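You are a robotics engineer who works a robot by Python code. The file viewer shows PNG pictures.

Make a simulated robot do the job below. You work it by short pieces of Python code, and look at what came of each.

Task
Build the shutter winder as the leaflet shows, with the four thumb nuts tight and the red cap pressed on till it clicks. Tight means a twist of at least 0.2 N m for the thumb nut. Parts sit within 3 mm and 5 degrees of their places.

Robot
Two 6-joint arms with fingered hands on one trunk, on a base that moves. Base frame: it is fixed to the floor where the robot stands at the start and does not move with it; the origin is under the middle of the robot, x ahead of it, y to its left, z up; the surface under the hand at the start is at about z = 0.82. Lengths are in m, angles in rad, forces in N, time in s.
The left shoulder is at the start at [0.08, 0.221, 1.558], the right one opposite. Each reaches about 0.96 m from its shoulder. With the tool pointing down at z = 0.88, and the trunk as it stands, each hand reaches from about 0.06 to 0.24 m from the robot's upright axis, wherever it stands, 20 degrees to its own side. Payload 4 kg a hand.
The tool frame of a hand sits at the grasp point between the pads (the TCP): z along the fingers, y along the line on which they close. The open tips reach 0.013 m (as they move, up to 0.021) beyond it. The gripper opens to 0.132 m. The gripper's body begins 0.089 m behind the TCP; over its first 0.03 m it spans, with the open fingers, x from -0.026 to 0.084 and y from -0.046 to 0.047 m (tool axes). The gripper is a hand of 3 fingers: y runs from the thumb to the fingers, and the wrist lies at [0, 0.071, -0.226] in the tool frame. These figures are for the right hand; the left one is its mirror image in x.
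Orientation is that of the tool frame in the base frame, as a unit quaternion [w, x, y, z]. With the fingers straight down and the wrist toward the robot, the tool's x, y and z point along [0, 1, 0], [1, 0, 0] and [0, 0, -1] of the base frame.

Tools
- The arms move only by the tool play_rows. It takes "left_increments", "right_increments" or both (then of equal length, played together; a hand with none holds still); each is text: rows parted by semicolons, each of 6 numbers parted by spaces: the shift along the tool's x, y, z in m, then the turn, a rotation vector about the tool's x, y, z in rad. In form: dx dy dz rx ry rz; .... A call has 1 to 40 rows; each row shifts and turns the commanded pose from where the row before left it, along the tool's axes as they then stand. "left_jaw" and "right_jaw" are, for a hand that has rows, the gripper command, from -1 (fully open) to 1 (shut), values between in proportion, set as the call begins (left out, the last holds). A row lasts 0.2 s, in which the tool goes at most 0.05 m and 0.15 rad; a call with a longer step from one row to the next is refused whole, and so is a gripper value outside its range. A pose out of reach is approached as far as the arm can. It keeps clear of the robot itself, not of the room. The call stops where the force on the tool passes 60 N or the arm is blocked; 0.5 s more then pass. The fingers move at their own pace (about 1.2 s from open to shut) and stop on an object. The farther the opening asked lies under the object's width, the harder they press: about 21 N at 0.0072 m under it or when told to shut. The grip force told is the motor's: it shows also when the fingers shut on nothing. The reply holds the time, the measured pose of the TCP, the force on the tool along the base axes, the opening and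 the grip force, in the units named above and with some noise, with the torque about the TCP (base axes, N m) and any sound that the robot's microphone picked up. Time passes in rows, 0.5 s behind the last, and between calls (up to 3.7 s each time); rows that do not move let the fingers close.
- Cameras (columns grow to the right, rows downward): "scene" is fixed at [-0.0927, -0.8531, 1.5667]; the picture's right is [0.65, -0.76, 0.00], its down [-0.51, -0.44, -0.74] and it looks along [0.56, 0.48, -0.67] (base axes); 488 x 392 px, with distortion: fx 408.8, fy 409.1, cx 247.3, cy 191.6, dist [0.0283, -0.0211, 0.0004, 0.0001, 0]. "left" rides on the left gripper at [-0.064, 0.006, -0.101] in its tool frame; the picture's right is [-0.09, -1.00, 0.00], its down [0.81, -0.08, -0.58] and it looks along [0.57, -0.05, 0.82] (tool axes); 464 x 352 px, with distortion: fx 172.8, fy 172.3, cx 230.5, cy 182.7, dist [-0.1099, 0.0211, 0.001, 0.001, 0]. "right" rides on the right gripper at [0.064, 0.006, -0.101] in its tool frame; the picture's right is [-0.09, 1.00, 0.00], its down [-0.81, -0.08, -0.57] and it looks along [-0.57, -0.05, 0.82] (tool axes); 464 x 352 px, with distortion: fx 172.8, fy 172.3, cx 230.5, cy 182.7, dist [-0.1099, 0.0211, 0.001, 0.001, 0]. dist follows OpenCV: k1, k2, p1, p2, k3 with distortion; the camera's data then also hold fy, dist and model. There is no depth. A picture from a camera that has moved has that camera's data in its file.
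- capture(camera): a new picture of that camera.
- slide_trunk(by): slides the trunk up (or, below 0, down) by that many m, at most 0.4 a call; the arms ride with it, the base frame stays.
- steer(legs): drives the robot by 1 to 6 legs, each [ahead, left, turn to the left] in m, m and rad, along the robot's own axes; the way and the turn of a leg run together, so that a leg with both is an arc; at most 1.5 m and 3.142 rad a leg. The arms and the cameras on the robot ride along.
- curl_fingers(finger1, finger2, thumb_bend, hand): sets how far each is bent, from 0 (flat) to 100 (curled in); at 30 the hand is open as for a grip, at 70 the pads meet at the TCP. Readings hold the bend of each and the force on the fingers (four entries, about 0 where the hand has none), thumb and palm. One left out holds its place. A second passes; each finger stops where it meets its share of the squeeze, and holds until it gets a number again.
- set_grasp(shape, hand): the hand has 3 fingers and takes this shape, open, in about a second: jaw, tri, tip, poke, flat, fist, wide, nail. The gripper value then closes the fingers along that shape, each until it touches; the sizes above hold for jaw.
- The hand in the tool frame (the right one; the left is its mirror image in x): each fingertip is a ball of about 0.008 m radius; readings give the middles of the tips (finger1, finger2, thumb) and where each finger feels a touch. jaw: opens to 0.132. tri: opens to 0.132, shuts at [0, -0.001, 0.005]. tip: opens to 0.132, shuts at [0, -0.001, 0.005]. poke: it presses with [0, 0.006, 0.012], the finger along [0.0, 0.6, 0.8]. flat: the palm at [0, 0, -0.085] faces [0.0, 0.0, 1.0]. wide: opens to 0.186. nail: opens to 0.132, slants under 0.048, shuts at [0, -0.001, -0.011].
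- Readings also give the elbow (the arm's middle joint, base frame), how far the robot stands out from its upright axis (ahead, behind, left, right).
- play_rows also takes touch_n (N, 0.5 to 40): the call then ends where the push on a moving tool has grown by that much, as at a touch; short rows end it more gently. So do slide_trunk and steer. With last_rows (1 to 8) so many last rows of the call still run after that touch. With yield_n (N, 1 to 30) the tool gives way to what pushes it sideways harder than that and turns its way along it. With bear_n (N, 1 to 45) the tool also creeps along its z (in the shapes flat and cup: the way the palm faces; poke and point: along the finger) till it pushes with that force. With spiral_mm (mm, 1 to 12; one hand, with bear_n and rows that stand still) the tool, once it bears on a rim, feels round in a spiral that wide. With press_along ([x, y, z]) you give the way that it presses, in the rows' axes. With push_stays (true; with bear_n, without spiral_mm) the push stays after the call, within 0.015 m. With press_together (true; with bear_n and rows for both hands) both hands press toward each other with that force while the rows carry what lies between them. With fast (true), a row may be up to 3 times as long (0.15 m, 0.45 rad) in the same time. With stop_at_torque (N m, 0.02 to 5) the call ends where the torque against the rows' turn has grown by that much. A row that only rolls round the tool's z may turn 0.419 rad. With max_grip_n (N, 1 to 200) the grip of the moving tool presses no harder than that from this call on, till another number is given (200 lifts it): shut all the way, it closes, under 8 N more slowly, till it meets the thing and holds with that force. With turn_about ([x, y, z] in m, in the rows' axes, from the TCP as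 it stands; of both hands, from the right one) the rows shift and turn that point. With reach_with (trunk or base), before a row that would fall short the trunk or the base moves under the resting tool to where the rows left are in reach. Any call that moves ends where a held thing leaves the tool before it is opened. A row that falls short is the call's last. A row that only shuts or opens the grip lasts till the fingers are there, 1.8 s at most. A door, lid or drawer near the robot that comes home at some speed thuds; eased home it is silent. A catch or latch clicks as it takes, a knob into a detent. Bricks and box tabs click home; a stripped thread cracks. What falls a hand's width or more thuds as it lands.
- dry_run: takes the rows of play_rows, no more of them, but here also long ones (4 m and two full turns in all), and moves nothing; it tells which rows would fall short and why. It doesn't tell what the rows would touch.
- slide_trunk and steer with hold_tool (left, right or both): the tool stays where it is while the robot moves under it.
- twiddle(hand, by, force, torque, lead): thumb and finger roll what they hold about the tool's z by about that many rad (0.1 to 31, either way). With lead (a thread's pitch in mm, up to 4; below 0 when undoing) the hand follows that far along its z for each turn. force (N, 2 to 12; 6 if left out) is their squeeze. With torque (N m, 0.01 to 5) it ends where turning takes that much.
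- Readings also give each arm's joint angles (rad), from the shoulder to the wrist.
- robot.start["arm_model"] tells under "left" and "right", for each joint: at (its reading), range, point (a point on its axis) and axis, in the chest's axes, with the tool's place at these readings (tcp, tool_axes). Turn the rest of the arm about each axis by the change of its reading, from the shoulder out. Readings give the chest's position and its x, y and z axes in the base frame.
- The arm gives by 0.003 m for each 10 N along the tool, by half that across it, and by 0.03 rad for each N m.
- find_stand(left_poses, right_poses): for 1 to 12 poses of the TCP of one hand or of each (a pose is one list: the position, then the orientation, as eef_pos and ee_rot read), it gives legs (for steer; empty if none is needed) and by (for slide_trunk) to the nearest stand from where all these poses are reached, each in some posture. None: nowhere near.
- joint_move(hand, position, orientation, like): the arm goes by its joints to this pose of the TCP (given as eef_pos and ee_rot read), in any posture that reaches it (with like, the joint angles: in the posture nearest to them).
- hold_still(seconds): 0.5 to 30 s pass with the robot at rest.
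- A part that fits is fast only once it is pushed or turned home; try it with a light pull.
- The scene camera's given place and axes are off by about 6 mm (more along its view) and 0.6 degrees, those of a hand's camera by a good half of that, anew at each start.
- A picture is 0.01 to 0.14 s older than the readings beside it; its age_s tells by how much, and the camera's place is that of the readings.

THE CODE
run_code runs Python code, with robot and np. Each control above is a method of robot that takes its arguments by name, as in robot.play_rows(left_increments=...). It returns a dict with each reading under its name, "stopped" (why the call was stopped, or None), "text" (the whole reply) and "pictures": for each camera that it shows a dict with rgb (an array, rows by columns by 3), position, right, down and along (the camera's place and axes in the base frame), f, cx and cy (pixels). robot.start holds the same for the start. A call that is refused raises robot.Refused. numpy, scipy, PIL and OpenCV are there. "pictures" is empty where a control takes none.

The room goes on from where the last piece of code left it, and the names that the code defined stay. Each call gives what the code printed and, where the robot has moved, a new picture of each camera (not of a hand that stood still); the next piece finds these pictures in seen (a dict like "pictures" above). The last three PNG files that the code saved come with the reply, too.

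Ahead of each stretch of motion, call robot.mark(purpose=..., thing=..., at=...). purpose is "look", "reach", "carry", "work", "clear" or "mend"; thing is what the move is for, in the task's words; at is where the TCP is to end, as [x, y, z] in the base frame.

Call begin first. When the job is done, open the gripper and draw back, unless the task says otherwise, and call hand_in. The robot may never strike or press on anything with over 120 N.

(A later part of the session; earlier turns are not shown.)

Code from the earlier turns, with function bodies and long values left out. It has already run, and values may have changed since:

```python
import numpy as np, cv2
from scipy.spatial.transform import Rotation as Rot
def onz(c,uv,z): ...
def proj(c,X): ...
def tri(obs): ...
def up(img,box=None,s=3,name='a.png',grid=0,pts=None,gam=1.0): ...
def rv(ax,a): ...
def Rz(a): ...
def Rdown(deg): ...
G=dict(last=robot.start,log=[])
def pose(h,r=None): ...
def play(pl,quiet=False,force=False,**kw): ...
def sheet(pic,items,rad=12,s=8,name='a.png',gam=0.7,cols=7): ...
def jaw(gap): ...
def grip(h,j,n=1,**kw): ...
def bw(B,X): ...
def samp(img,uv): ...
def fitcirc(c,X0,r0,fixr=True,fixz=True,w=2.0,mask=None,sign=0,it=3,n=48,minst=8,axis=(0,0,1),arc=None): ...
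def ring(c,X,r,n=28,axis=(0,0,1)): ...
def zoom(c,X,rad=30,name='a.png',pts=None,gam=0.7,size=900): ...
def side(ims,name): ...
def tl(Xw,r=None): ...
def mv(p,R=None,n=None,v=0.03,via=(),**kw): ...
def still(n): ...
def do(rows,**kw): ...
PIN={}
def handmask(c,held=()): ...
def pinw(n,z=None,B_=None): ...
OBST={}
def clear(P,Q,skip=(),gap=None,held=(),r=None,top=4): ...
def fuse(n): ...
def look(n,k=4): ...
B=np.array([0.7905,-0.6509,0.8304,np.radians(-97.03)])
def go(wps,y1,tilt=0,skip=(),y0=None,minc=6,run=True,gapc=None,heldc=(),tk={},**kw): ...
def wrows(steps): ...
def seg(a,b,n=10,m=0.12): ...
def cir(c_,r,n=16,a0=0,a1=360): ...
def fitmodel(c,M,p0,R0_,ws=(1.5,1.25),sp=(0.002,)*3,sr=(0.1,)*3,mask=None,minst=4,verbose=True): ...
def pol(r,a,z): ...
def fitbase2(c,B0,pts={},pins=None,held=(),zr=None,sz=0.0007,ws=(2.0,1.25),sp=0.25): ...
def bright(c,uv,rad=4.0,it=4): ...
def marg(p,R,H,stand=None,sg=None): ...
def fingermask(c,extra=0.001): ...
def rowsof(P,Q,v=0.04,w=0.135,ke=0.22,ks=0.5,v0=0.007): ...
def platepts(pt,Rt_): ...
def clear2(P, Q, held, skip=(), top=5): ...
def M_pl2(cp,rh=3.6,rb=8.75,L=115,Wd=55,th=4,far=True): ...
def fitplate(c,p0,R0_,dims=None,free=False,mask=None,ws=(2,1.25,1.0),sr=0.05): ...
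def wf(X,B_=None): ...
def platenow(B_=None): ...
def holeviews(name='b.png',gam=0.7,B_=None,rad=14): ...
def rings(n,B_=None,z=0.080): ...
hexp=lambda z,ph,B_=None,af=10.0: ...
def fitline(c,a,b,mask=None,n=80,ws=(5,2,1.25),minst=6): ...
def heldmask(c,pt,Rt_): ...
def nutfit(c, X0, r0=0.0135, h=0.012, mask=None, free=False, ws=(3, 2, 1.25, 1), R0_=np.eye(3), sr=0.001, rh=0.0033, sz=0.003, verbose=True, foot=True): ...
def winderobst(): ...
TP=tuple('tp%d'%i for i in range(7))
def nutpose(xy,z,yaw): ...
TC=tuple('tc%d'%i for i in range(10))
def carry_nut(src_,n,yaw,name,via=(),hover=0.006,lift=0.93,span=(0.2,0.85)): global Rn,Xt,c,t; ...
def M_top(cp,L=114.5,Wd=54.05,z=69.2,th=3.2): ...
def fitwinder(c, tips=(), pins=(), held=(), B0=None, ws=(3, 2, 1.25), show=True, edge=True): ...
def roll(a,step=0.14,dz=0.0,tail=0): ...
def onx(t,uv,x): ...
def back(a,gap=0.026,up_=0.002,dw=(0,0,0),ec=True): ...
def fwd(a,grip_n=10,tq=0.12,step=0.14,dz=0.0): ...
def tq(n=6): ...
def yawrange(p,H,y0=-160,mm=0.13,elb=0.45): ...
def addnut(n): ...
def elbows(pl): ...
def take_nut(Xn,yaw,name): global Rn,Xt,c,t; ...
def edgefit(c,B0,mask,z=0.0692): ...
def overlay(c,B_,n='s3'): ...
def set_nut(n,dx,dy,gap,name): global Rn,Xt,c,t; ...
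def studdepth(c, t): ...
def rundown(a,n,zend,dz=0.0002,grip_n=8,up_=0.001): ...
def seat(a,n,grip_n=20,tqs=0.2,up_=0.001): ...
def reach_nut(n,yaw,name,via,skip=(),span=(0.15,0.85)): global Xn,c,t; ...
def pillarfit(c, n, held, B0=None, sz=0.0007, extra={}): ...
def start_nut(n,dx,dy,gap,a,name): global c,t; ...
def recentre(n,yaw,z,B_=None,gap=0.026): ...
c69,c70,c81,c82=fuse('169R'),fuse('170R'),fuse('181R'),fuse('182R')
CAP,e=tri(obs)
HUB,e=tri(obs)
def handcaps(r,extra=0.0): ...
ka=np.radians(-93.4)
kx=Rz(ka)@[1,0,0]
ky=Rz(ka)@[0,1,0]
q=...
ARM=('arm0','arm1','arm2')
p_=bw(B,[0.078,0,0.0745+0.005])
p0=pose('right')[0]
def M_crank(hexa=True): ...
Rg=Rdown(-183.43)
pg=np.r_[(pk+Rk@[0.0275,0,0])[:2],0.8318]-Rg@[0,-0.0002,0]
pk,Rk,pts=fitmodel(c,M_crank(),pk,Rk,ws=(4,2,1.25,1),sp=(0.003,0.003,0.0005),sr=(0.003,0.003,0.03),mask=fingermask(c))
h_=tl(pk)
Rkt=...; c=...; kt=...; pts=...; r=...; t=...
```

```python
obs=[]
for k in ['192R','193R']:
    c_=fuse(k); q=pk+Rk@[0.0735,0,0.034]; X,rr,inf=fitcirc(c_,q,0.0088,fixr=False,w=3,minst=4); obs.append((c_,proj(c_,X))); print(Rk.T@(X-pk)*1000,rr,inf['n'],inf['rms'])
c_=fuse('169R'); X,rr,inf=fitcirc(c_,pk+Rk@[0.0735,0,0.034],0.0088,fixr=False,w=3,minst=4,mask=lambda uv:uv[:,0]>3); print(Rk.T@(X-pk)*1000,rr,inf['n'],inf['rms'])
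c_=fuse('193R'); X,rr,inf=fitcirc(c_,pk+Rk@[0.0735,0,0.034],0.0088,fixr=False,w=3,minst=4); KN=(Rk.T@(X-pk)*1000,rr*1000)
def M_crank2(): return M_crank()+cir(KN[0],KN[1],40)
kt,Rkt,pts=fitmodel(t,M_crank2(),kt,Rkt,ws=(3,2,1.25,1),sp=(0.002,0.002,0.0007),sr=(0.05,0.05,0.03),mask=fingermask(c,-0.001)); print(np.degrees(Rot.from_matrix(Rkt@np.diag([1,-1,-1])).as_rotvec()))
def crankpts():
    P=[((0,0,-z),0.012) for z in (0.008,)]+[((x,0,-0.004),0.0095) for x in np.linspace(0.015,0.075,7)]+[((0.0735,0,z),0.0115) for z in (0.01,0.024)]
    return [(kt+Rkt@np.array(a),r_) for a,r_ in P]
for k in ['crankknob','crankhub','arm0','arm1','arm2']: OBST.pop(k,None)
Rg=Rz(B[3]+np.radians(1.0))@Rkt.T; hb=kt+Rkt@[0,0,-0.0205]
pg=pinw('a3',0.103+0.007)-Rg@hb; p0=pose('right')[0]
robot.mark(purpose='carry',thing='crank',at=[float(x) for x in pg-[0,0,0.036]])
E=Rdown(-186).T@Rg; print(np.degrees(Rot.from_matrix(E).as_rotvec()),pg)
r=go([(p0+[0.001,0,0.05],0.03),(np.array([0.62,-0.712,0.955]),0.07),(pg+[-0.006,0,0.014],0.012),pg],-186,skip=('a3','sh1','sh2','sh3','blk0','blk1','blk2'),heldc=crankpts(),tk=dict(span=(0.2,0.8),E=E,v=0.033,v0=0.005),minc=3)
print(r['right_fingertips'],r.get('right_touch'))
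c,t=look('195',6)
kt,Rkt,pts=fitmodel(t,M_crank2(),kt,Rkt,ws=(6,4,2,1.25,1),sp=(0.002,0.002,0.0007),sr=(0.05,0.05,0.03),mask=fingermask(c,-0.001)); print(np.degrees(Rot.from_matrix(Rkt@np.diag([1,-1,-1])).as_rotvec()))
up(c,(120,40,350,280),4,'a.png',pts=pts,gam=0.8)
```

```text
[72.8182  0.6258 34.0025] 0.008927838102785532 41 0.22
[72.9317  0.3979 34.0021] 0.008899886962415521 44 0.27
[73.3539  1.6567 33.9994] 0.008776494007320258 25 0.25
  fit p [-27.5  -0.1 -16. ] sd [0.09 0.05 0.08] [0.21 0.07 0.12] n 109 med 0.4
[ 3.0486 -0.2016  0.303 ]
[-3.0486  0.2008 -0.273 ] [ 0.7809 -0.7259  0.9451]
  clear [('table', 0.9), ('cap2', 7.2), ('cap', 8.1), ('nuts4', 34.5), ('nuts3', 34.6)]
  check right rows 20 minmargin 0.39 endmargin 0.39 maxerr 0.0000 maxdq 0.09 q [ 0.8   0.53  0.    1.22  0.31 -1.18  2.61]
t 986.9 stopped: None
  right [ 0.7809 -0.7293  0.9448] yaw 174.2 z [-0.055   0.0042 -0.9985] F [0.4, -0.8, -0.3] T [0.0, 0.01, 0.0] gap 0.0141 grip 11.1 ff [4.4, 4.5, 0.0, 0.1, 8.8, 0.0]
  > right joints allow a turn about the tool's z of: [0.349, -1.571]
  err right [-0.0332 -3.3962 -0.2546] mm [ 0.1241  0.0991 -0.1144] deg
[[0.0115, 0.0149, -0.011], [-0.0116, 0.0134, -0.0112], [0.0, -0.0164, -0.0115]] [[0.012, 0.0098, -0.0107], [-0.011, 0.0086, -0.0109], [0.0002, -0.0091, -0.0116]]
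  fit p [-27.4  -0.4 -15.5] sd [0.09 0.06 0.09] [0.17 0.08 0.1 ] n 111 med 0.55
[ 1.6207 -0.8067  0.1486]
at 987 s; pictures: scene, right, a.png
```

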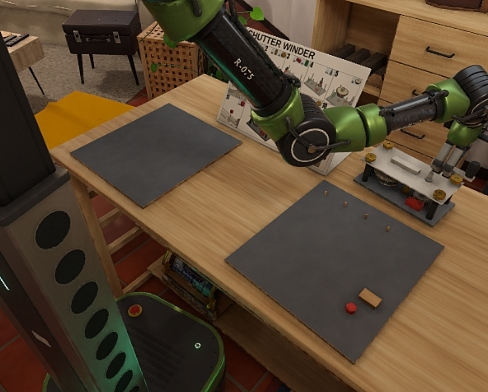

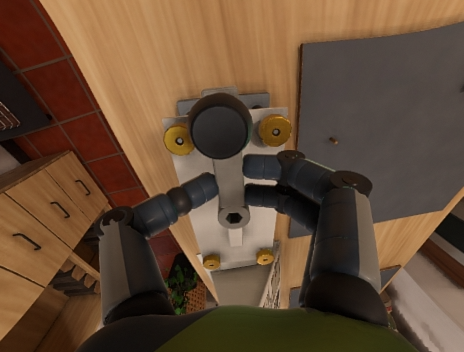

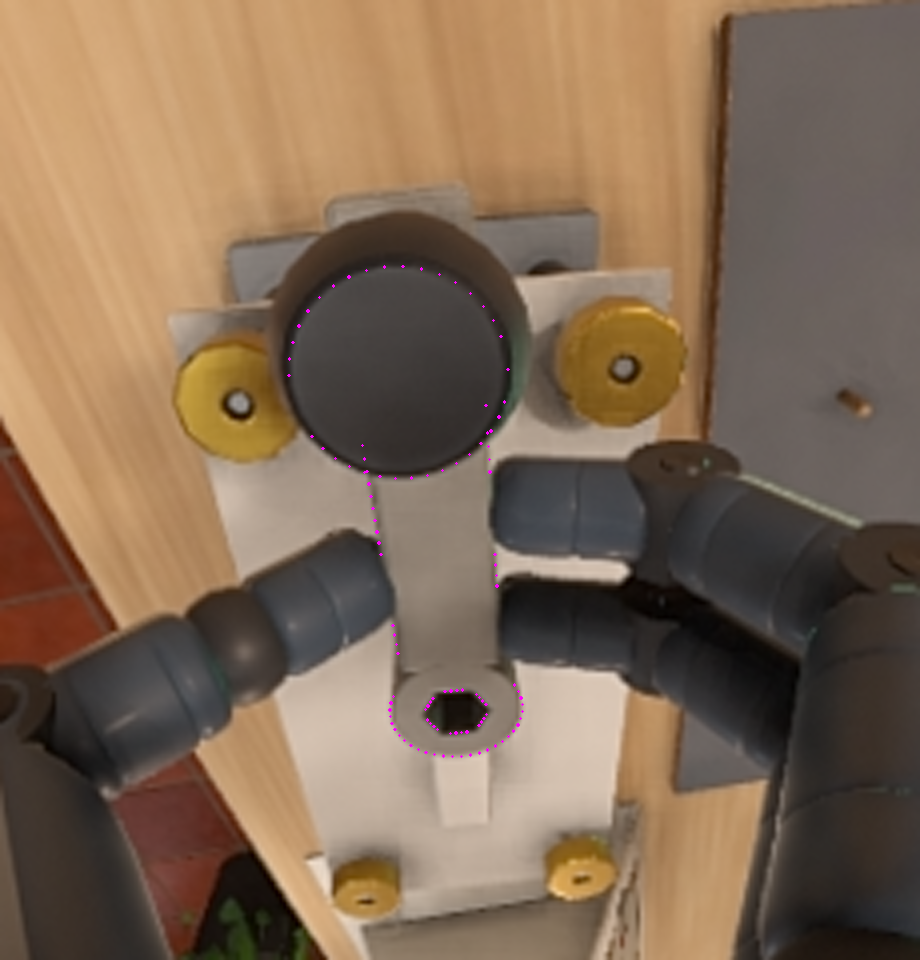

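```python
def studtips(c,names,B0):
    P={}
    for n in names:
        X=pinw(n,B_=B0); u=proj(c,X); rp=0.003*c['f']/np.linalg.norm(X-c['position'])
        o_=np.arange(-2.5*rp,2.5*rp,0.2); U,V=np.meshgrid(o_,o_); I=samp(c['rgb'],np.stack([U+u[0],V+u[1]],-1))[...,2]; I=I*(U*U+V*V<(2.5*rp)**2)
        W=np.clip(I-0.65*I.max(),0,0.2*I.max()); P[n]=u+np.array([(W*U).sum(),(W*V).sum()])/W.sum()
    return P
def cranknow(Bf):
    p,R=pose('right'); hb=kt+Rkt@[0,0,-0.0205]; w=p+R@hb; print('hub foot',wf(w,Bf)-[48,0,0],'rot',np.round(np.degrees(Rot.from_matrix(Rz(-Bf[3])@R@Rkt).as_rotvec()),2)); return hb
P=studtips(c,['s3','s4'],B); Bf=fitbase2(c,B,P,sz=0.0007); hb=cranknow(Bf)
Rg=Rz(Bf[3]+np.radians(1.0))@Rkt.T; pg=pinw('a3',0.103+0.003,Bf)-Rg@hb
r=mv(pg,Rg,n=3)
c,t=look('196',6)
kt,Rkt,pts=fitmodel(t,M_crank2(),kt,Rkt,ws=(2,1.25,1),sp=(0.002,0.002,0.0007),sr=(0.05,0.05,0.03),mask=fingermask(c,-0.001))
P=studtips(c,['s3','s4'],Bf); Bf=fitbase2(c,B,P,sz=0.0007); hb=cranknow(Bf)
sheet(c,list(P.items()),rad=9,s=14,name='a.png',cols=2)
```

```text
base [ 0.7905 -0.6512  0.8307] -97.04 d [ 0.  -0.3  0.3] sd [0.26 0.2  0.42] n 0 res [[0.1, 0.0], [-0.1, -0.0]]
hub foot [  3.1    1.08 109.71] rot [-1.52  0.74  1.03]
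  check right rows 3 minmargin 0.40 endmargin 0.40 maxerr 0.0000 maxdq 0.02 q [ 0.8   0.5   0.    1.25  0.32 -1.16  2.6 ]
t 988.0 stopped: None
  right [ 0.7797 -0.7247  0.942 ] yaw 174.2 z [-0.0257 -0.0044 -0.9997] F [0.3, -0.7, 0.1] T [-0.01, 0.01, -0.01] gap 0.0141 grip 10.8 ff [4.4, 4.5, 0.0, 0.1, 8.8, 0.1]
  > right joints allow a turn about the tool's z of: [0.349, -1.745]
  err right [-1.2627  1.5132 -0.0332] mm [ 0.3873 -0.2225  0.1376] deg
  fit p [-27.4  -0.4 -15.5] sd [0.09 0.06 0.09] [0.18 0.08 0.11] n 108 med 0.53
  base [ 0.7899 -0.6503  0.8315] -96.98 d [-0.6  0.6  1.1] sd [0.25 0.19 0.4 ] n 0 res [[0.2, -0.1], [-0.2, 0.1]]
hub foot [ -0.86   0.13 105.49] rot [0.15 0.44 1.06]
at 988 s; pictures: scene, right, a.png
```

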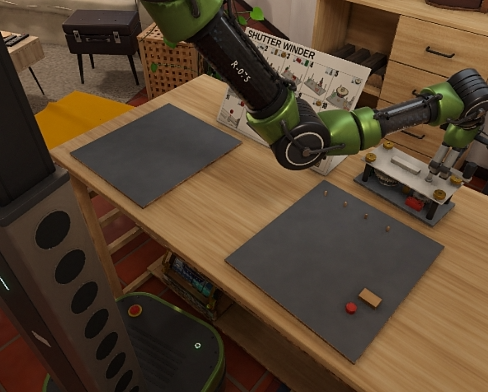

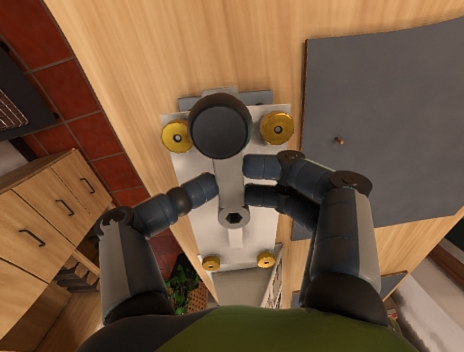

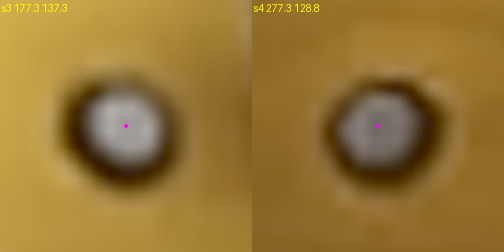

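```python
dw=Rz(B[3])@[0.0007,-0.0002,0]; z0=pose('right')[0][2]
S=[dw+[0,0,-0.002],(0,0,-0.004),(0,0,-0.004),(0,0,-0.002),(0,0,-0.002),(0,0,-0.002),(0,0,-0.003),(0,0,-0.004),(0,0,-0.004),(0,0,-0.003),(0,0,-0.002)]
r=do(wrows(S),touch_n=3); print('down',(z0-r['right_eef_pos'][2])*1000,r['right_fingertips'],r.get('right_touch'))
c,t=look('197',6)
kt,Rkt,pts=fitmodel(t,M_crank()[:78]+cir(KN[0],KN[1],40),kt,Rkt,ws=(4,2,1.25,1),sp=(0.002,0.002,0.0007),sr=(0.05,0.05,0.03),mask=fingermask(c,-0.001))
P=studtips(c,['s3','s4'],Bf); Bf=fitbase2(c,B,P,sz=0.0007); hb=cranknow(Bf)
up(c,(120,40,350,280),4,'a.png',gam=0.8); sheet(c,list(P.items()),rad=9,s=14,name='b.png',cols=2)
```

```text
t 990.9 stopped: None
  right [ 0.7803 -0.7273  0.9085] yaw 174.2 z [-0.0257 -0.0044 -0.9997] F [-0.2, 0.8, -1.1] T [-0.01, 0.02, 0.0] gap 0.0141 grip 11.4 ff [4.4, 4.6, 0.0, 0.1, 9.1, 0.0]
  > right joints allow a turn about the tool's z of: [0.349, -1.396]
down 33.705230083283745 [[0.0115, 0.0149, -0.011], [-0.0116, 0.0134, -0.0112], [0.0, -0.0164, -0.0115]] [[0.0113, 0.0094, -0.0108], [-0.0122, 0.0088, -0.0106], [-0.0001, -0.0096, -0.0119]]
  fit p [-27.2  -0.6 -16. ] sd [0.08 0.07 0.1 ] [0.18 0.09 0.11] n 82 med 0.49
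  base [ 0.7908 -0.6511  0.8314] -97.21 d [ 0.3 -0.2  1. ] sd [0.22 0.16 0.28] n 0 res [[0.1, 0.2], [-0.1, -0.2]]
hub foot [ 1.12 -0.49 72.71] rot [0.08 1.17 1.  ]
at 991 s; pictures: scene, right, a.png, b.png
```

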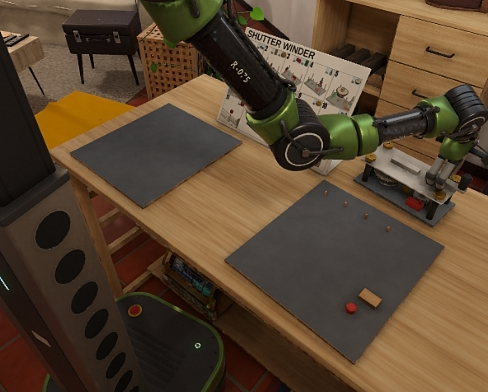

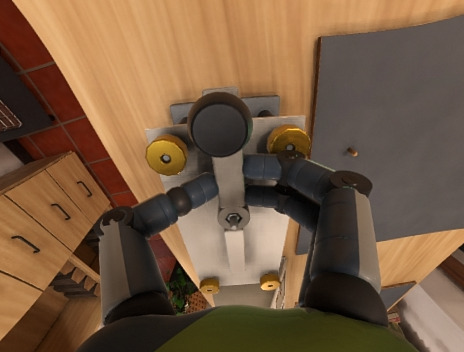

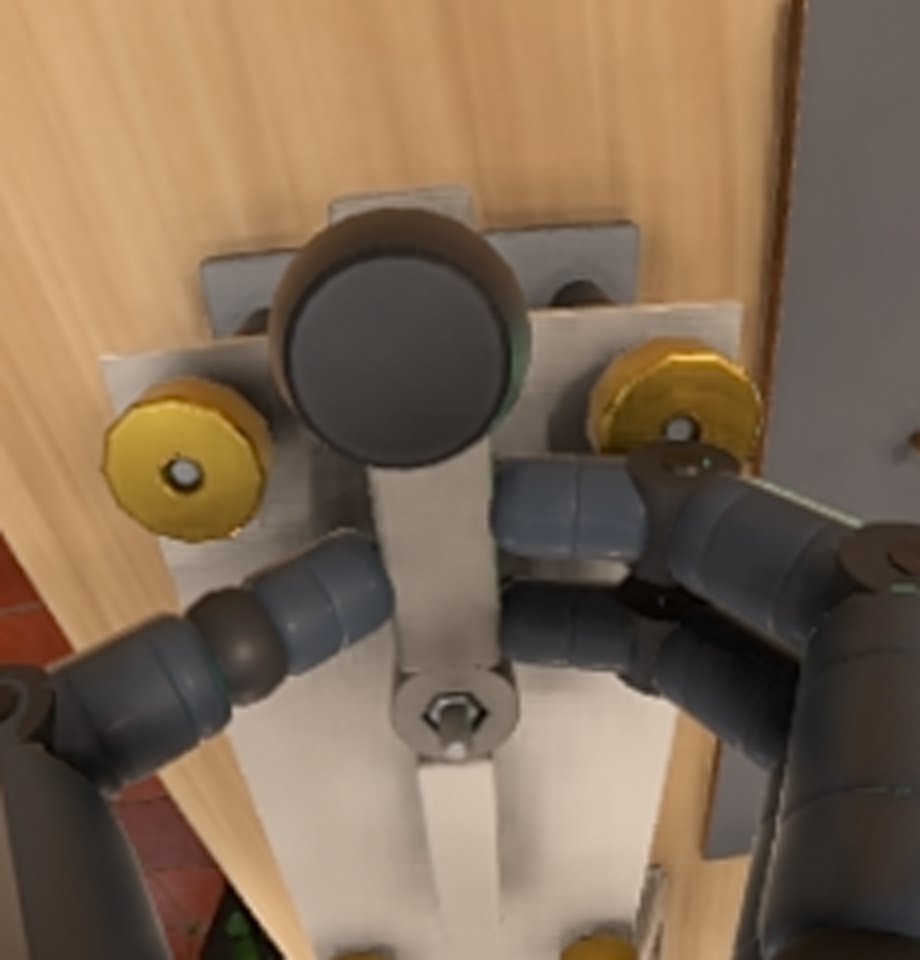

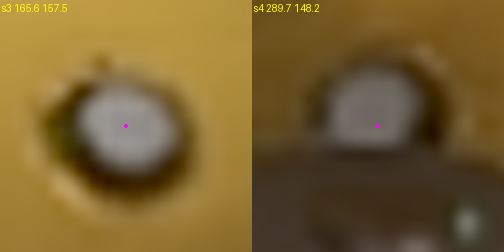

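```python
z0=pose('right')[0][2]
robot.mark(purpose='work',thing='crank',at=[float(x) for x in pose('right')[0]])
r=do(still(2),bear_n=2); print('down',(z0-r['right_eef_pos'][2])*1000,r['right_fingertips'],r.get('right_touch'))
p0=pose('right')[0]
robot.mark(purpose='clear',thing='crank',at=[float(x) for x in p0+[0,0,0.06]])
r=grip('right',jaw(0.0235),1); print(r['right_fingertips'],r.get('right_touch'))
c,t=look('198',6)
kt,Rkt,pts=fitmodel(t,M_crank()[:78]+cir(KN[0],KN[1],40),kt,Rkt,ws=(5,3,2,1.25,1),sp=(0.002,0.002,0.0007),sr=(0.05,0.05,0.03),mask=fingermask(c,-0.001))
P=studtips(c,['s3'],Bf); Bf=fitbase2(c,B,P,sz=0.0007); hb=cranknow(Bf)
up(c,(170,80,300,250),5,'a.png',gam=0.8,pts=pts)
```

```text
t 991.6 stopped: None
  right [ 0.7802 -0.7269  0.9089] yaw 174.2 z [-0.0257 -0.0044 -0.9997] F [0.3, 1.0, 0.5] T [-0.03, -0.04, 0.05] gap 0.0142 grip 11.4 ff [4.4, 5.0, 0.0, 0.0, 9.2, 0.0]
  > right joints allow a turn about the tool's z of: [0.349, -1.396]
down -0.07684569569887945 [[0.0115, 0.0149, -0.011], [-0.0116, 0.0134, -0.0112], [0.0, -0.0164, -0.0115]] [[0.012, 0.0088, -0.0101], [-0.0117, 0.0083, -0.011], [0.0001, -0.0086, -0.0127]]
t 992.8 stopped: None
  right [ 0.7802 -0.7273  0.9084] yaw 174.2 z [-0.0257 -0.0044 -0.9997] F [0.6, 0.6, 1.4] T [0.01, -0.01, 0.03] gap 0.0227 grip 0.0 ff [0.4, 0.0, 0.0, 0.0, 0.0, 0.0]
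  > right joints allow a turn about the tool's z of: [0.349, -1.396]
[[0.0123, 0.0189, -0.0109], [-0.0121, 0.0192, -0.0111], [0.0009, -0.0204, -0.0126]] [[0.0116, 0.0281, -0.006], None, None]
  fit p [-27.5  -0.2 -17.3] sd [0.08 0.07 0.09] [0.16 0.09 0.1 ] n 94 med 0.46
  base [ 0.7911 -0.6506  0.8304] -97.03 d [0.6 0.3 0. ] sd [0.47 0.34 0.69] n 0 res [[0.0, -0.0]]
hub foot [ 1.03 -0.64 73.74] rot [0.7  2.69 0.3 ]
at 993 s; pictures: scene, right, a.png
```

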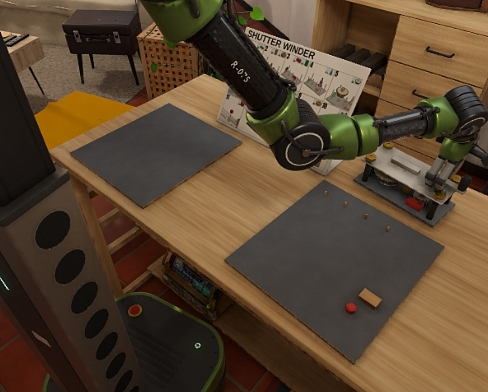

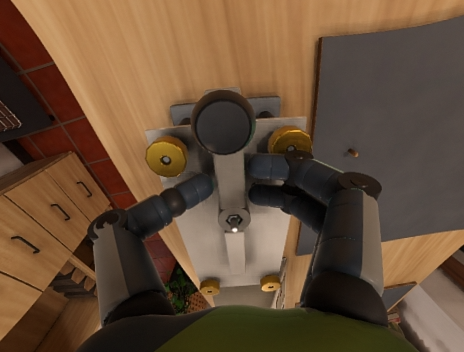

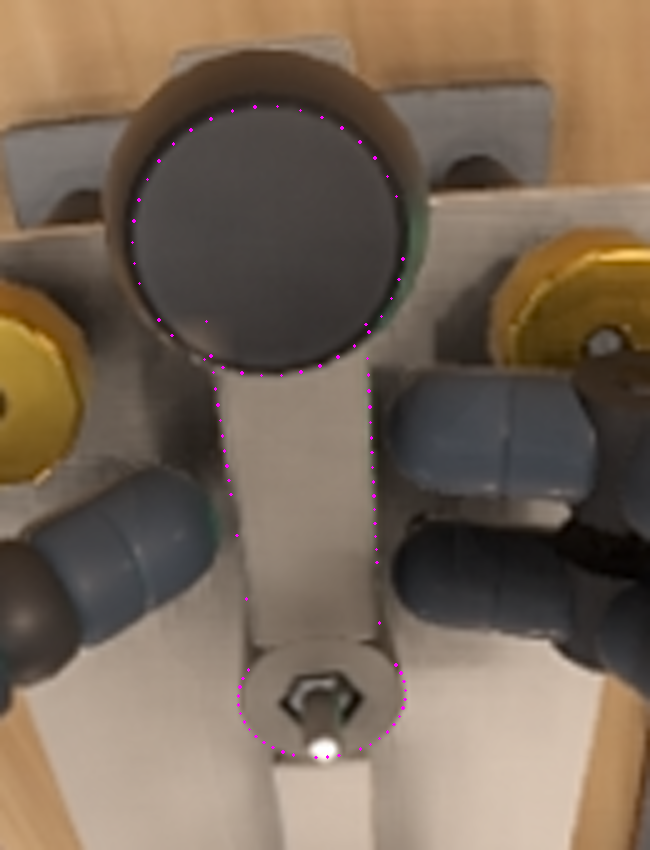

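```python
c93=fuse('193R'); c92=fuse('192R')
for uv in [(194.3,72.2),(244.3,66.8)]: print('block far corners',onz(c93,uv,0.839))
print('block near corner',onz(c92,(245.3,126.3),0.839), onz(fuse('170R'),(93,97.5),0.839))
obs=[]
for c_ in [c92,c93,c69,c70,c81,c82]:
    X,rr,inf=fitcirc(c_,CAP,0.007,fixr=False,w=2.5,minst=3); obs.append((c_,proj(c_,X))); print(X,round(rr*1000,2),inf['n'],inf['rms'])
CAP,e=tri(obs); print(CAP,e)
b0=onz(fuse('170R'),(93,97.5),0.839); k=0
for s in np.arange(0.002,0.04,0.004):
    for w_ in (0.002,0.006,0.010):
        q=b0+s*kx+w_*ky; OBST['blk%d'%k]=(q[0],q[1],0.0025,0.826,0.839); k+=1
for k in ['sh3']: q=pinw('a3'); OBST[k]=(q[0],q[1],0.003,0.83,0.934)
q=pinw('a3'); OBST['hub']=(q[0],q[1],0.012,0.83,0.925); q=bw(B,[0.1225,0,0]); OBST['knob']=(q[0],q[1],0.012,0.91,0.957)
for i,X in enumerate(np.arange(0.06,0.125,0.008)): q=bw(B,[X,0,0]); OBST['ca%d'%i]=(q[0],q[1],0.0095,0.91,0.924)
CA=tuple('ca%d'%i for i in range(9))
for y in (-140,-145,-150,-155,-160,-170,-180):
    p_,R_=nutpose(CAP[:2],0.8265,y); print(y,[float(marg(p_+[0,0,dz],R_,1.454)) for dz in (0,0.03,0.06)],[a for a in clear([p_],[R_],skip=('cap','cap2'),gap=0.027,top=3) if a[0]!='table'])
```

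```text
block far corners [ 0.4456 -0.76    0.839 ]
block far corners [ 0.4213 -0.7585  0.839 ]
block near corner [ 0.4241 -0.719   0.839 ] [ 0.4243 -0.7183  0.839 ]
[ 0.3902 -0.7208  0.8418] 7.67 40 0.24
[ 0.3898 -0.7211  0.8418] 7.53 44 0.24
[ 0.3909 -0.7216  0.8418] 6.77 48 0.11
[ 0.3905 -0.7206  0.8418] 6.82 47 0.06
[ 0.3917 -0.7207  0.8418] 7.05 44 0.09
[ 0.3907 -0.7214  0.8418] 7.06 45 0.15
[ 0.3905 -0.7213  0.8425] [array([-0.13, -0.39]), array([-0.73,  0.19]), array([0.42, 0.53]), array([-0.96, -1.49]), array([ 0.61, -0.37]), array([0.19, 0.72])]
-140 [0.1, 0.03, -0.13] [('blk0', 11.5), ('blk3', 14.2)]
-145 [0.15, 0.08, 0.01] [('blk0', 9.3), ('blk3', 12.0)]
-150 [0.2, 0.13, 0.07] [('blk0', 7.0), ('blk3', 9.8)]
-155 [0.25, 0.18, 0.12] [('blk0', 4.7), ('blk1', 7.5)]
-160 [0.28, 0.24, 0.17] [('blk0', 2.6), ('blk1', 5.3)]
-170 [0.28, 0.28, 0.28] [('blk0', -0.8), ('blk3', 1.1)]
-180 [0.28, 0.28, 0.28] [('blk0', -1.8), ('blk3', -1.6)]
at 993 s; pictures: none, as the robot has not moved
```

```python
G['yaw']=-186; p0=pose('right')[0]; pg,Rg=nutpose(CAP[:2],0.857,-150); pg=pg+Rg@[0,0.003,0]
robot.mark(purpose='reach',thing='red cap',at=[float(x) for x in np.r_[pg[:2],0.8265]])
wps=[(p0+[0,0,0.042],0.012),(np.array([0.70,-0.722,0.95]),0.04),(np.r_[pg[:2]+[0.012,0],0.885],0.02),pg]
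pl=go(wps,-150,run=False,skip=TP+TC+CA+('nuts4','s4','cap','cap2'),tk=dict(span=(0.4,0.97)))
print(clear2(pl['right'][0][3:],pl['right'][1][3:],(),top=5))
r=play(pl); G['yaw']=-150
r=G['last']; c,t=look('199',6)
X,rr,inf=fitcirc(c,CAP,0.007,fixr=False,w=4,minst=3); print(X,rr,inf['n'],inf['rms'],tl(X)*1000)
up(c,(150,90,320,260),5,'a.png',pts=ring(c,X,rr),gam=0.7)
```

```text
clear [('nuts3', 4.5), ('hub', 5.8), ('sh2', 12.0), ('sh3', 14.8), ('s3', 15.4)]
  check right rows 18 minmargin 0.11 endmargin 0.13 maxerr 0.0000 maxdq 0.17 q [ 1.58 -0.05  0.    1.74  0.69 -1.88  1.39]
[('cap2', 17.6), ('cap', 20.0), ('blk0', 24.4), ('knob', 24.4), ('ca2', 24.7)]
  check right rows 18 minmargin 0.11 endmargin 0.13 maxerr 0.0000 maxdq 0.17 q [ 1.58 -0.05  0.    1.74  0.69 -1.88  1.39]
t 996.9 stopped: None
  right [ 0.3878 -0.7179  0.8591] yaw -150.4 z [-0.0003 -0.0045 -1.    ] F [0.1, -0.5, -0.5] T [0.01, 0.02, 0.0] gap 0.0237 grip 0.0 ff [0.0, 0.1, 0.0, 0.1, 0.0, 0.0]
  > right joints allow a turn about the tool's z of: [1.571, -0.175]
  err right [-1.4419  4.1329  2.1   ] mm [-0.2558  0.0154 -0.4139] deg
[ 0.3913 -0.7223  0.8425] 0.009627891026576482 46 0.14 [ 4.9573 -0.8708 16.5813]
at 997 s; pictures: scene, right, a.png
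```

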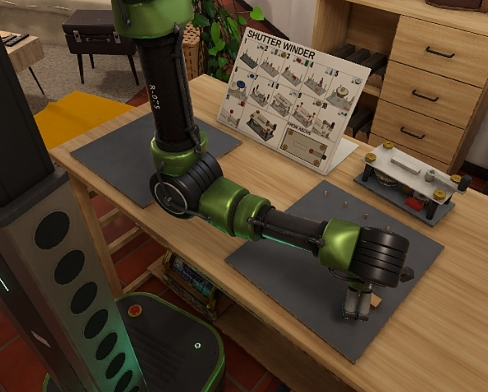

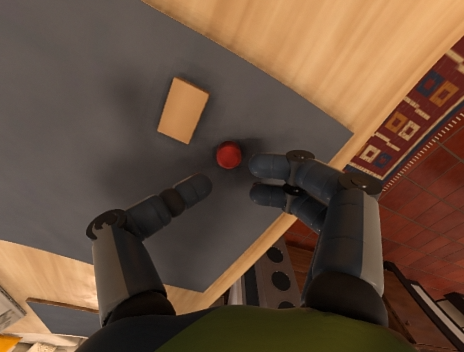

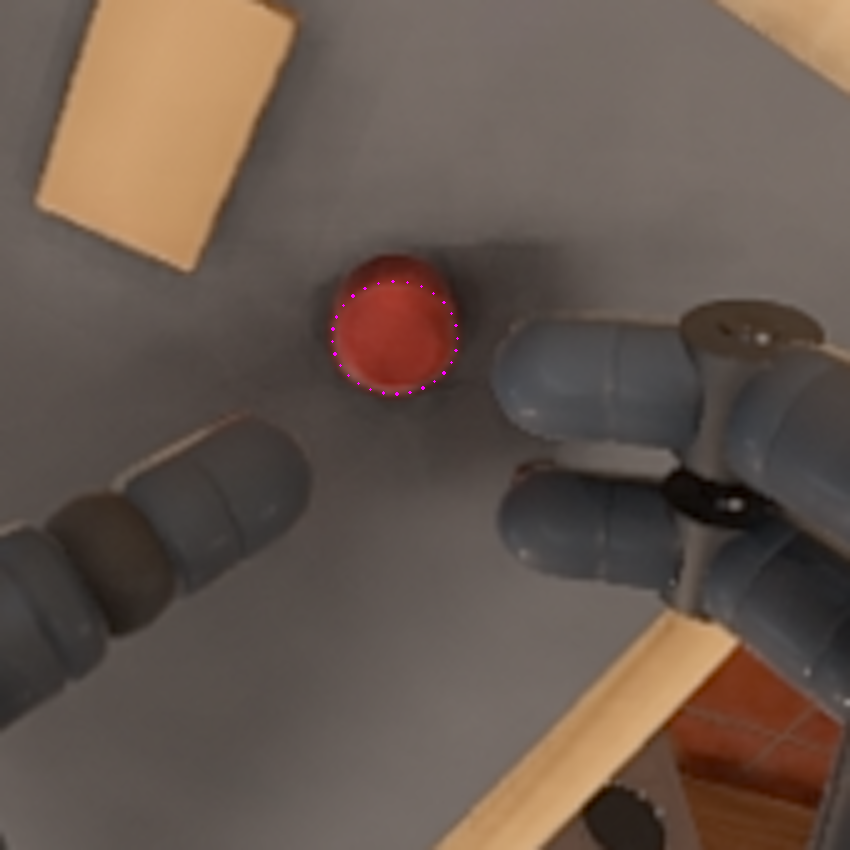

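```python
X,rr,inf=fitcirc(c,onz(c,proj(c,X),0.838),0.010,fixr=False,w=2,minst=3); print(X,rr,inf['n'],inf['rms'],tl(X)*1000)
pg,Rg=nutpose(X[:2],0.8305,-150)
r=mv(pg,Rg,n=5,via=[(np.r_[pg[:2],0.848],Rg,0.005)],right_jaw=jaw(0.027),touch_n=3)
r=do('0 0 0.002 0 0 0; '+still(3),bear_n=2.5); print(r['right_fingertips'],r.get('right_touch'))
c,t=look('200',6)
X2,rr,inf=fitcirc(c,X,0.010,fixr=False,w=4,minst=3,mask=fingermask(c,-0.001)); print(X2,rr,inf['n'],inf['rms'],tl(X2)*1000)
zoom(t,[0,0,-0.005],45,'a.png',pts=ring(c,X2,rr),gam=0.6)
```

```text
[ 0.3904 -0.7203  0.838 ] 0.009985567879104477 46 0.12 [ 2.7371 -1.1013 21.0263]
  check right rows 5 minmargin 0.14 endmargin 0.20 maxerr 0.0000 maxdq 0.04 q [ 1.57 -0.05  0.    1.67  0.68 -1.81  1.35]
t 998.7 stopped: None
  right [ 0.3917 -0.7195  0.8317] yaw -149.8 z [-0.0007  0.0027 -1.    ] F [-0.2, -0.5, -0.4] T [-0.01, -0.01, -0.01] gap 0.0264 grip 0.0 ff [0.0, 0.0, 0.0, 0.0, 0.0, 0.1]
  > right joints allow a turn about the tool's z of: [1.571, -0.349]
  err right [0.05   0.0421 1.2   ] mm [0.1565 0.0419 0.155 ] deg
t 999.6 stopped: None
  right [ 0.3918 -0.7198  0.8271] yaw -149.8 z [-0.0007  0.0027 -1.    ] F [0.3, 0.7, 0.7] T [-0.01, -0.05, -0.03] gap 0.0265 grip 0.0 ff [0.0, 0.0, 0.0, 0.0, 0.9, 0.0]
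  > right joints allow a turn about the tool's z of: [1.571, -0.349]
[[0.0114, 0.0206, -0.0094], [-0.0122, 0.0213, -0.0118], [-0.0003, -0.0229, -0.012]] [None, None, [0.002, -0.0223, -0.0009]]
[ 0.3898 -0.7203  0.838 ] 0.010019044862307673 44 0.14 [ -0.4986   1.8057 -11.3967]
at 1000 s; pictures: scene, right, a.png
```

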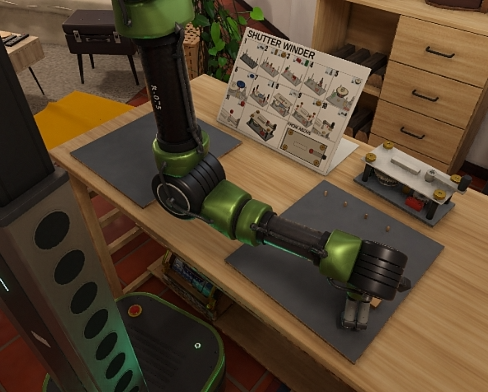

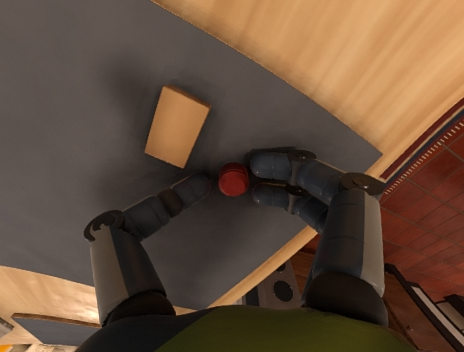

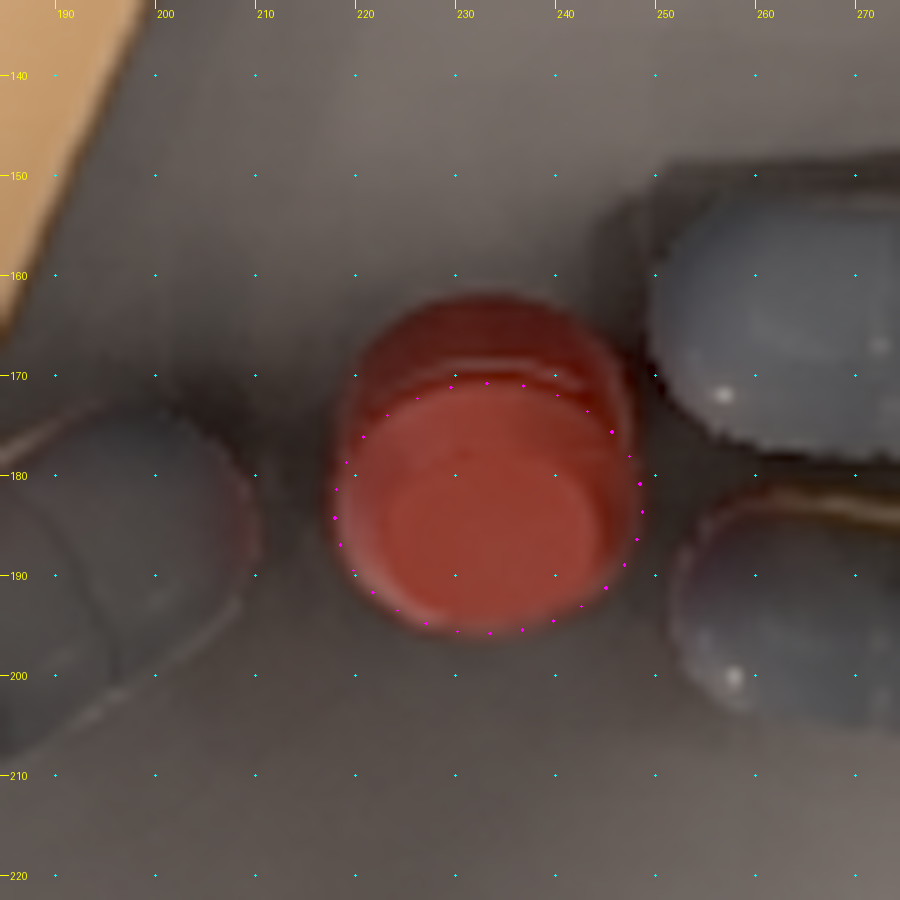

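```python
c00=c; t00=t
r=do(still(2),right_jaw=1,max_grip_n=7,bear_n=2.5); print(r['right_fingertips'],r.get('right_touch'),r['right_bend'])
c,t=look('201',8)
def M_cap(rim=10.0,top=6.9,ht=3.8,foot=9.9,hf=11.3):
    # origin: middle of the widest rim, z up, x toward the camera
    return cir((0,0,0),rim,22,-75,82)+cir((0,0,0),rim,22,105,262)+cir((0,0,ht),top,16,-100,113)+cir((0,0,-hf),foot,14,-60,69)
D_=np.diag([1,-1,-1.])
a,Ra,pts0=fitmodel(t00,M_cap(),np.array([-0.0005,0.0018,-0.0114]),D_,ws=(2,1.25,1),sp=(0.002,0.002,0.0004),sr=(0.1,0.1,0.001),mask=fingermask(c00,-0.002),minst=2); print(np.degrees(Ra[:2,2]))
ct,Rc,pts=fitmodel(t,M_cap(),a,D_,ws=(3,2,1.25,1),sp=(0.002,0.002,0.0004),sr=(0.1,0.1,0.001),mask=fingermask(c,-0.002),minst=2); print(np.degrees(Rc[:2,2]))
side([zoom(t00,[0,0,-0.005],28,None,pts=pts0,gam=0.5,size=680),zoom(t,[0,0,-0.005],28,None,pts=pts,gam=0.5,size=680)],'a.png')
```

```text
t 1001.0 stopped: None
  right [ 0.3906 -0.7191  0.8248] yaw -149.8 z [-0.0007  0.0027 -1.    ] F [0.2, -0.1, 1.9] T [-0.01, 0.03, -0.01] gap 0.0119 grip 6.1 ff [3.0, 2.1, 0.0, 0.0, 5.2, 0.0]
  > right joints allow a turn about the tool's z of: [1.571, -0.349]
[[0.0114, 0.0128, -0.011], [-0.0115, 0.0132, -0.0107], [-0.0003, -0.0152, -0.0118]] [[0.0069, 0.0086, -0.0089], [-0.0065, 0.0082, -0.0095], [0.0013, -0.0087, -0.0122]] [72.0, 72.0, 52.0]
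  fit p [  0.3   1.8 -11.9] sd [0.17 0.05 0.25] [0.55 0.43 0.06] n 71 med 0.62
[1.9131 0.6339]
  fit p [ -0.9   1.4 -12.3] sd [0.21 0.06 0.31] [0.67 0.5  0.06] n 54 med 0.49
[1.7391 4.529 ]
at 1001 s; pictures: scene, right, a.png
```

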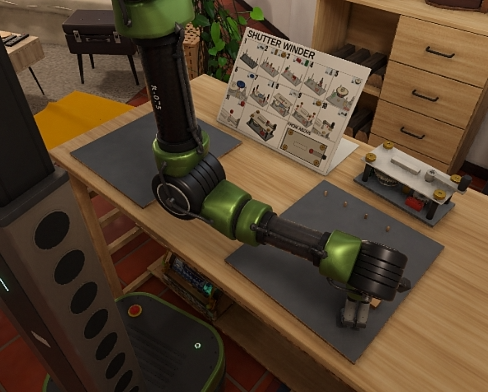

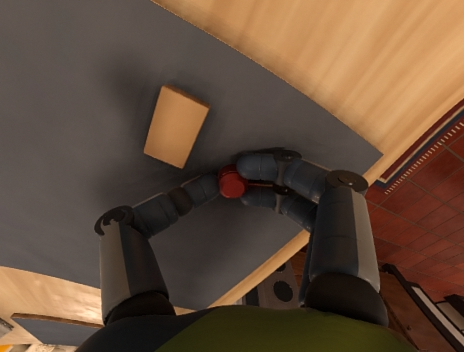

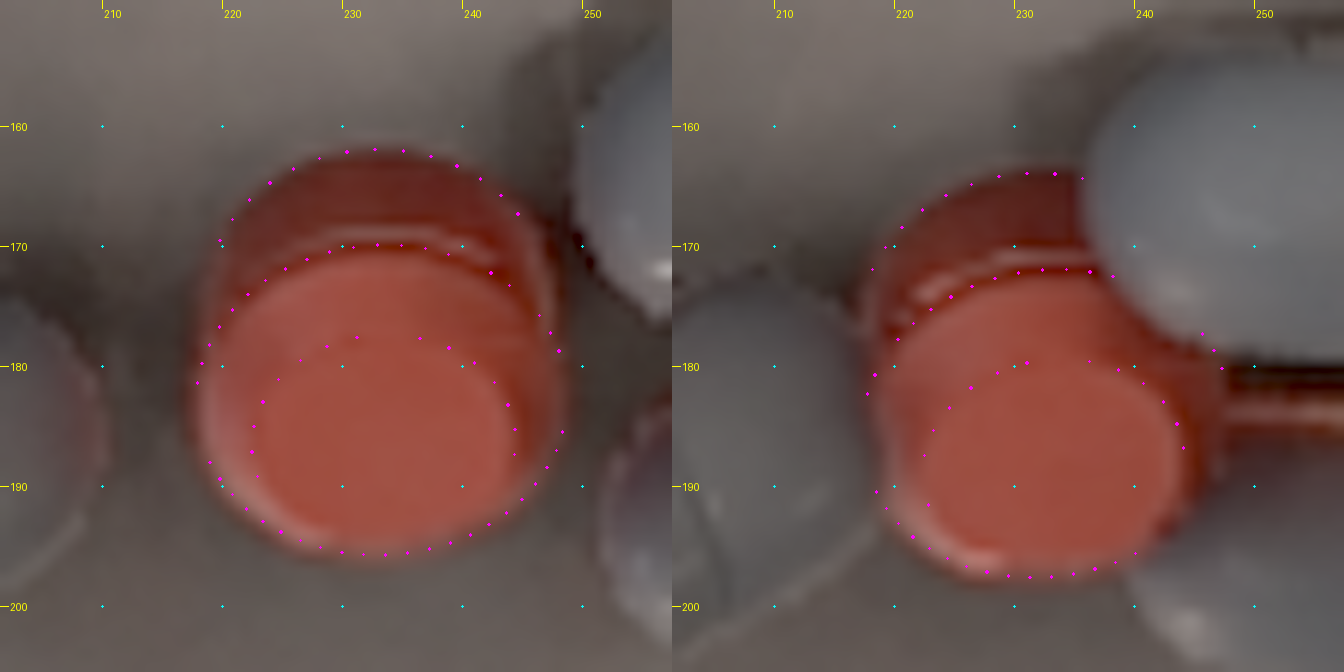

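```python
c01,t01=c,t
for k in ['cap','cap2']: OBST.pop(k,None)
Rg=Rdown(-192); cb=np.array([-0.001,0.0013,-0.0008]); pg=pinw('a3',0.1035+0.007)-Rg@cb; p0=pose('right')[0]
robot.mark(purpose='carry',thing='red cap',at=[float(x) for x in pg-[0,0,0.016]])
wps=[(p0+[0.002,0,0.04],0.025),(np.array([0.60,-0.71,0.95]),0.08),(pg+[-0.005,0,0.013],0.012),pg]
r=go(wps,-192,skip=('a3','sh3'),heldc=[(cb-[0,0,0.008],0.01)],tk=dict(span=(0.05,0.6),v=0.035,v0=0.005),minc=4)
print(r['right_fingertips'],r.get('right_touch'))
c,t=look('202',8)
ct,Rc,pts=fitmodel(t,M_cap(),ct,D_,ws=(3,2,1.25,1),sp=(0.002,0.002,0.0004),sr=(0.1,0.1,0.001),mask=fingermask(c,-0.002),minst=2); print(np.degrees(Rc[:2,2]))
side([zoom(t01,[0,0,-0.005],32,None,gam=0.5,size=700),zoom(t,[0,0,-0.005],32,None,pts=pts,gam=0.6,size=700)],'a.png'); up(c,None,2,'b.png')
```

```text
clear [('table', -3.2), ('blk0', 8.7), ('blk3', 11.3), ('blk1', 11.7), ('hub', 13.9)]
  check right rows 21 minmargin 0.15 endmargin 0.24 maxerr 0.0000 maxdq 0.18 q [ 0.75  0.45  0.    1.32  0.24 -1.11  2.76]
t 1005.5 stopped: None
  right [ 0.7852 -0.7003  0.941 ] yaw 168.0 z [-0.0044 -0.001  -1.    ] F [0.3, 0.1, -0.6] T [0.02, 0.0, 0.01] gap 0.0115 grip 7.3 ff [3.1, 2.8, 0.0, 0.0, 4.8, 0.1]
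  > right joints allow a turn about the tool's z of: [0.175, -2.094]
  err right [-0.489  -0.5124  0.9   ] mm [-0.0552  0.2503 -0.018 ] deg
[[0.0114, 0.0128, -0.011], [-0.0115, 0.0132, -0.0107], [-0.0004, -0.015, -0.0127]] [[0.0064, 0.0085, -0.009], [-0.0064, 0.008, -0.0096], [0.0003, -0.008, -0.0129]]
  fit p [ -0.6   1.6 -12.2] sd [0.21 0.06 0.31] [0.62 0.46 0.06] n 52 med 0.33
[1.2023 3.0858]
at 1006 s; pictures: scene, right, a.png, b.png
```

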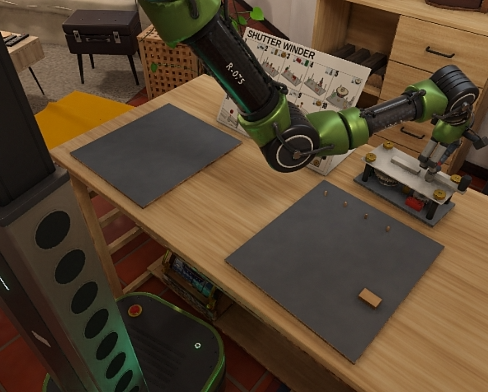

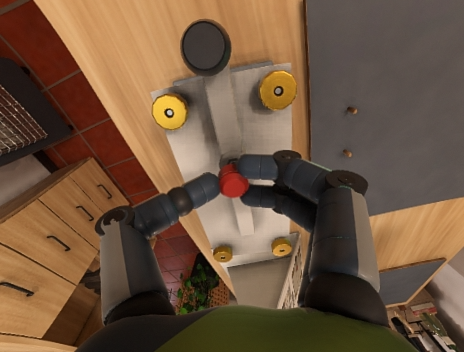

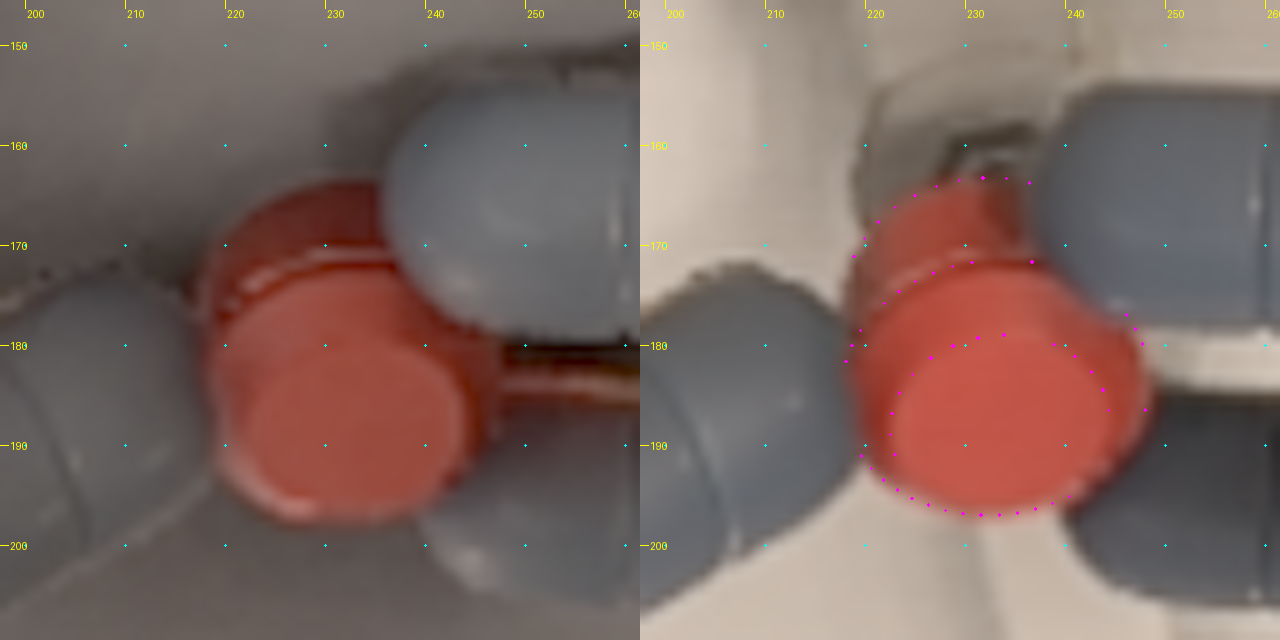

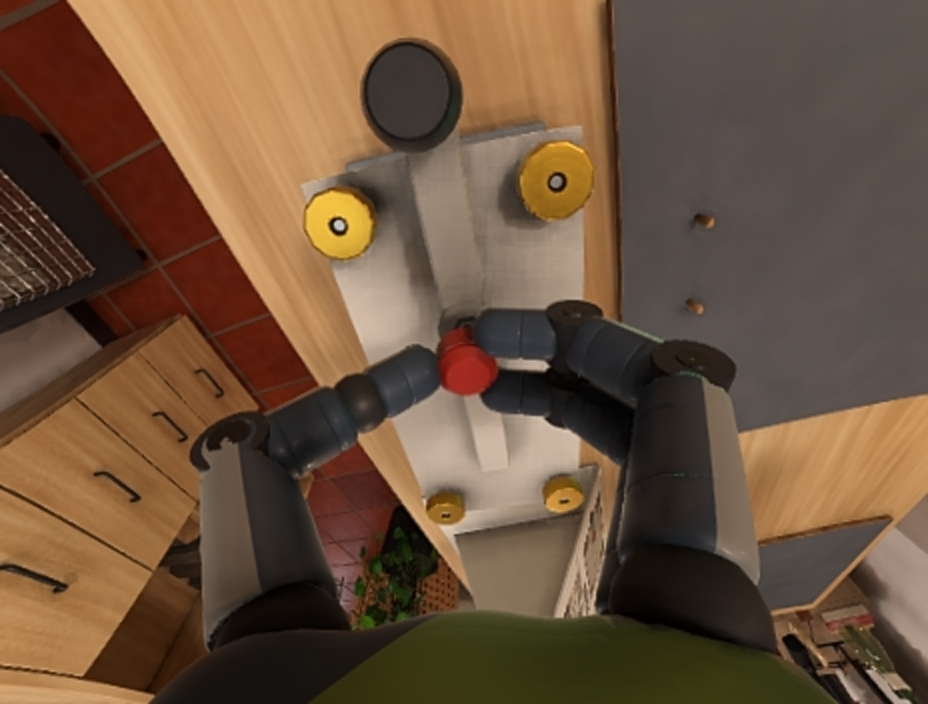

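```python
c98=fuse('198R'); P8=studtips(c98,['s3'],B); 
n2=[nutfit(c98,pinw(n,0.0815),r0=0.0131,h=0.009,sz=0.0003,mask=handmask(c98),ws=(3,2,1.25,1),foot=False,verbose=False)[0] for n in ['s1','s2']]
for n,a in zip(['s1','s2'],n2): P8[(PIN[n][0],PIN[n][1],0.0815)]=proj(c98,a)
B8=fitbase2(c98,B,P8,sz=0.001); ut=bright(c98,(234.6,229.6),3)
for z in (0.1025,0.1035,0.1045): print(z,wf(onz(c98,ut,B8[2]+z),B8))
c46=fuse('146R'); print('before the crank',[wf(onz(c46,(230.8,124.6),B[2]+z))-[0.6,-0.8,0] for z in (0.1025,0.1035,0.1045)])
P=studtips(c,['s3','s4'],B); Bf=fitbase2(c,B,P,sz=0.0007); print('axis in hand',tl(pinw('a3',0.1035,Bf))*1000)
kw_,Rw_,pts=fitmodel(c,cir((0,0,0),12,24,45,135)+cir((0,0,0),12,24,225,315)+seg(pol(6.2,-30,0),pol(6.2,30,0),6,0.2)+seg(pol(6.2,30,0),pol(6.2,90,0),4,0.2)+cir(KN[0],KN[1],40)+seg((14,8.7,-0.3),(55,8.7,-0.3),20,0.02)+seg((14,-8.7,-0.3),(55,-8.7,-0.3),20,0.02),pinw('a3',0.094,Bf)+Rz(B[3])@[0.001,0,0],Rz(B[3])@rv((0,1,0),np.radians(2.7)),ws=(3,2,1.25,1),sp=(0.001,0.001,0.0007),sr=(0.02,0.02,0.03),mask=handmask(c,[(ct,ct+[0,0,0.011],0.0095)]),minst=3)
print('hub top',wf(kw_,Bf),np.degrees(Rot.from_matrix(Rz(-Bf[3])@Rw_).as_rotvec()))
up(c,(160,10,300,200),5,'a.png',pts=np.vstack([pts,ring(c,pinw('a3',0.094,Bf),0.0058,6)]),gam=0.9)
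```

```text
base [ 0.7909 -0.6507  0.8306] -96.98 d [0.4 0.2 0.2] sd [0.17 0.22 0.27] n 0 res [[0.1, 0.0], [0.1, -0.3], [-0.2, 0.2]]
0.1025 [ 48.81  -0.58 102.5 ]
0.1035 [ 50.   -0.6 103.5]
0.1045 [ 51.18  -0.62 104.5 ]
before the crank [array([ 47.06,   0.73, 102.5 ]), array([ 47.38,   0.74, 103.5 ]), array([ 47.7 ,   0.75, 104.5 ])]
  base [ 0.79   -0.6504  0.8317] -97.0 d [-0.5  0.5  1.3] sd [0.23 0.13 0.37] n 0 res [[0.2, -0.1], [-0.2, 0.0]]
axis in hand [-2.343   2.3978  6.0955]
  fit p [ 783.1 -700.1  926.8] sd [0.07 0.08 0.22] [0.19 0.21 0.11] n 95 med 0.54
hub top [50.18 -0.78 95.13] [0.2085 3.8323 0.6773]
at 1006 s; pictures: a.png
```

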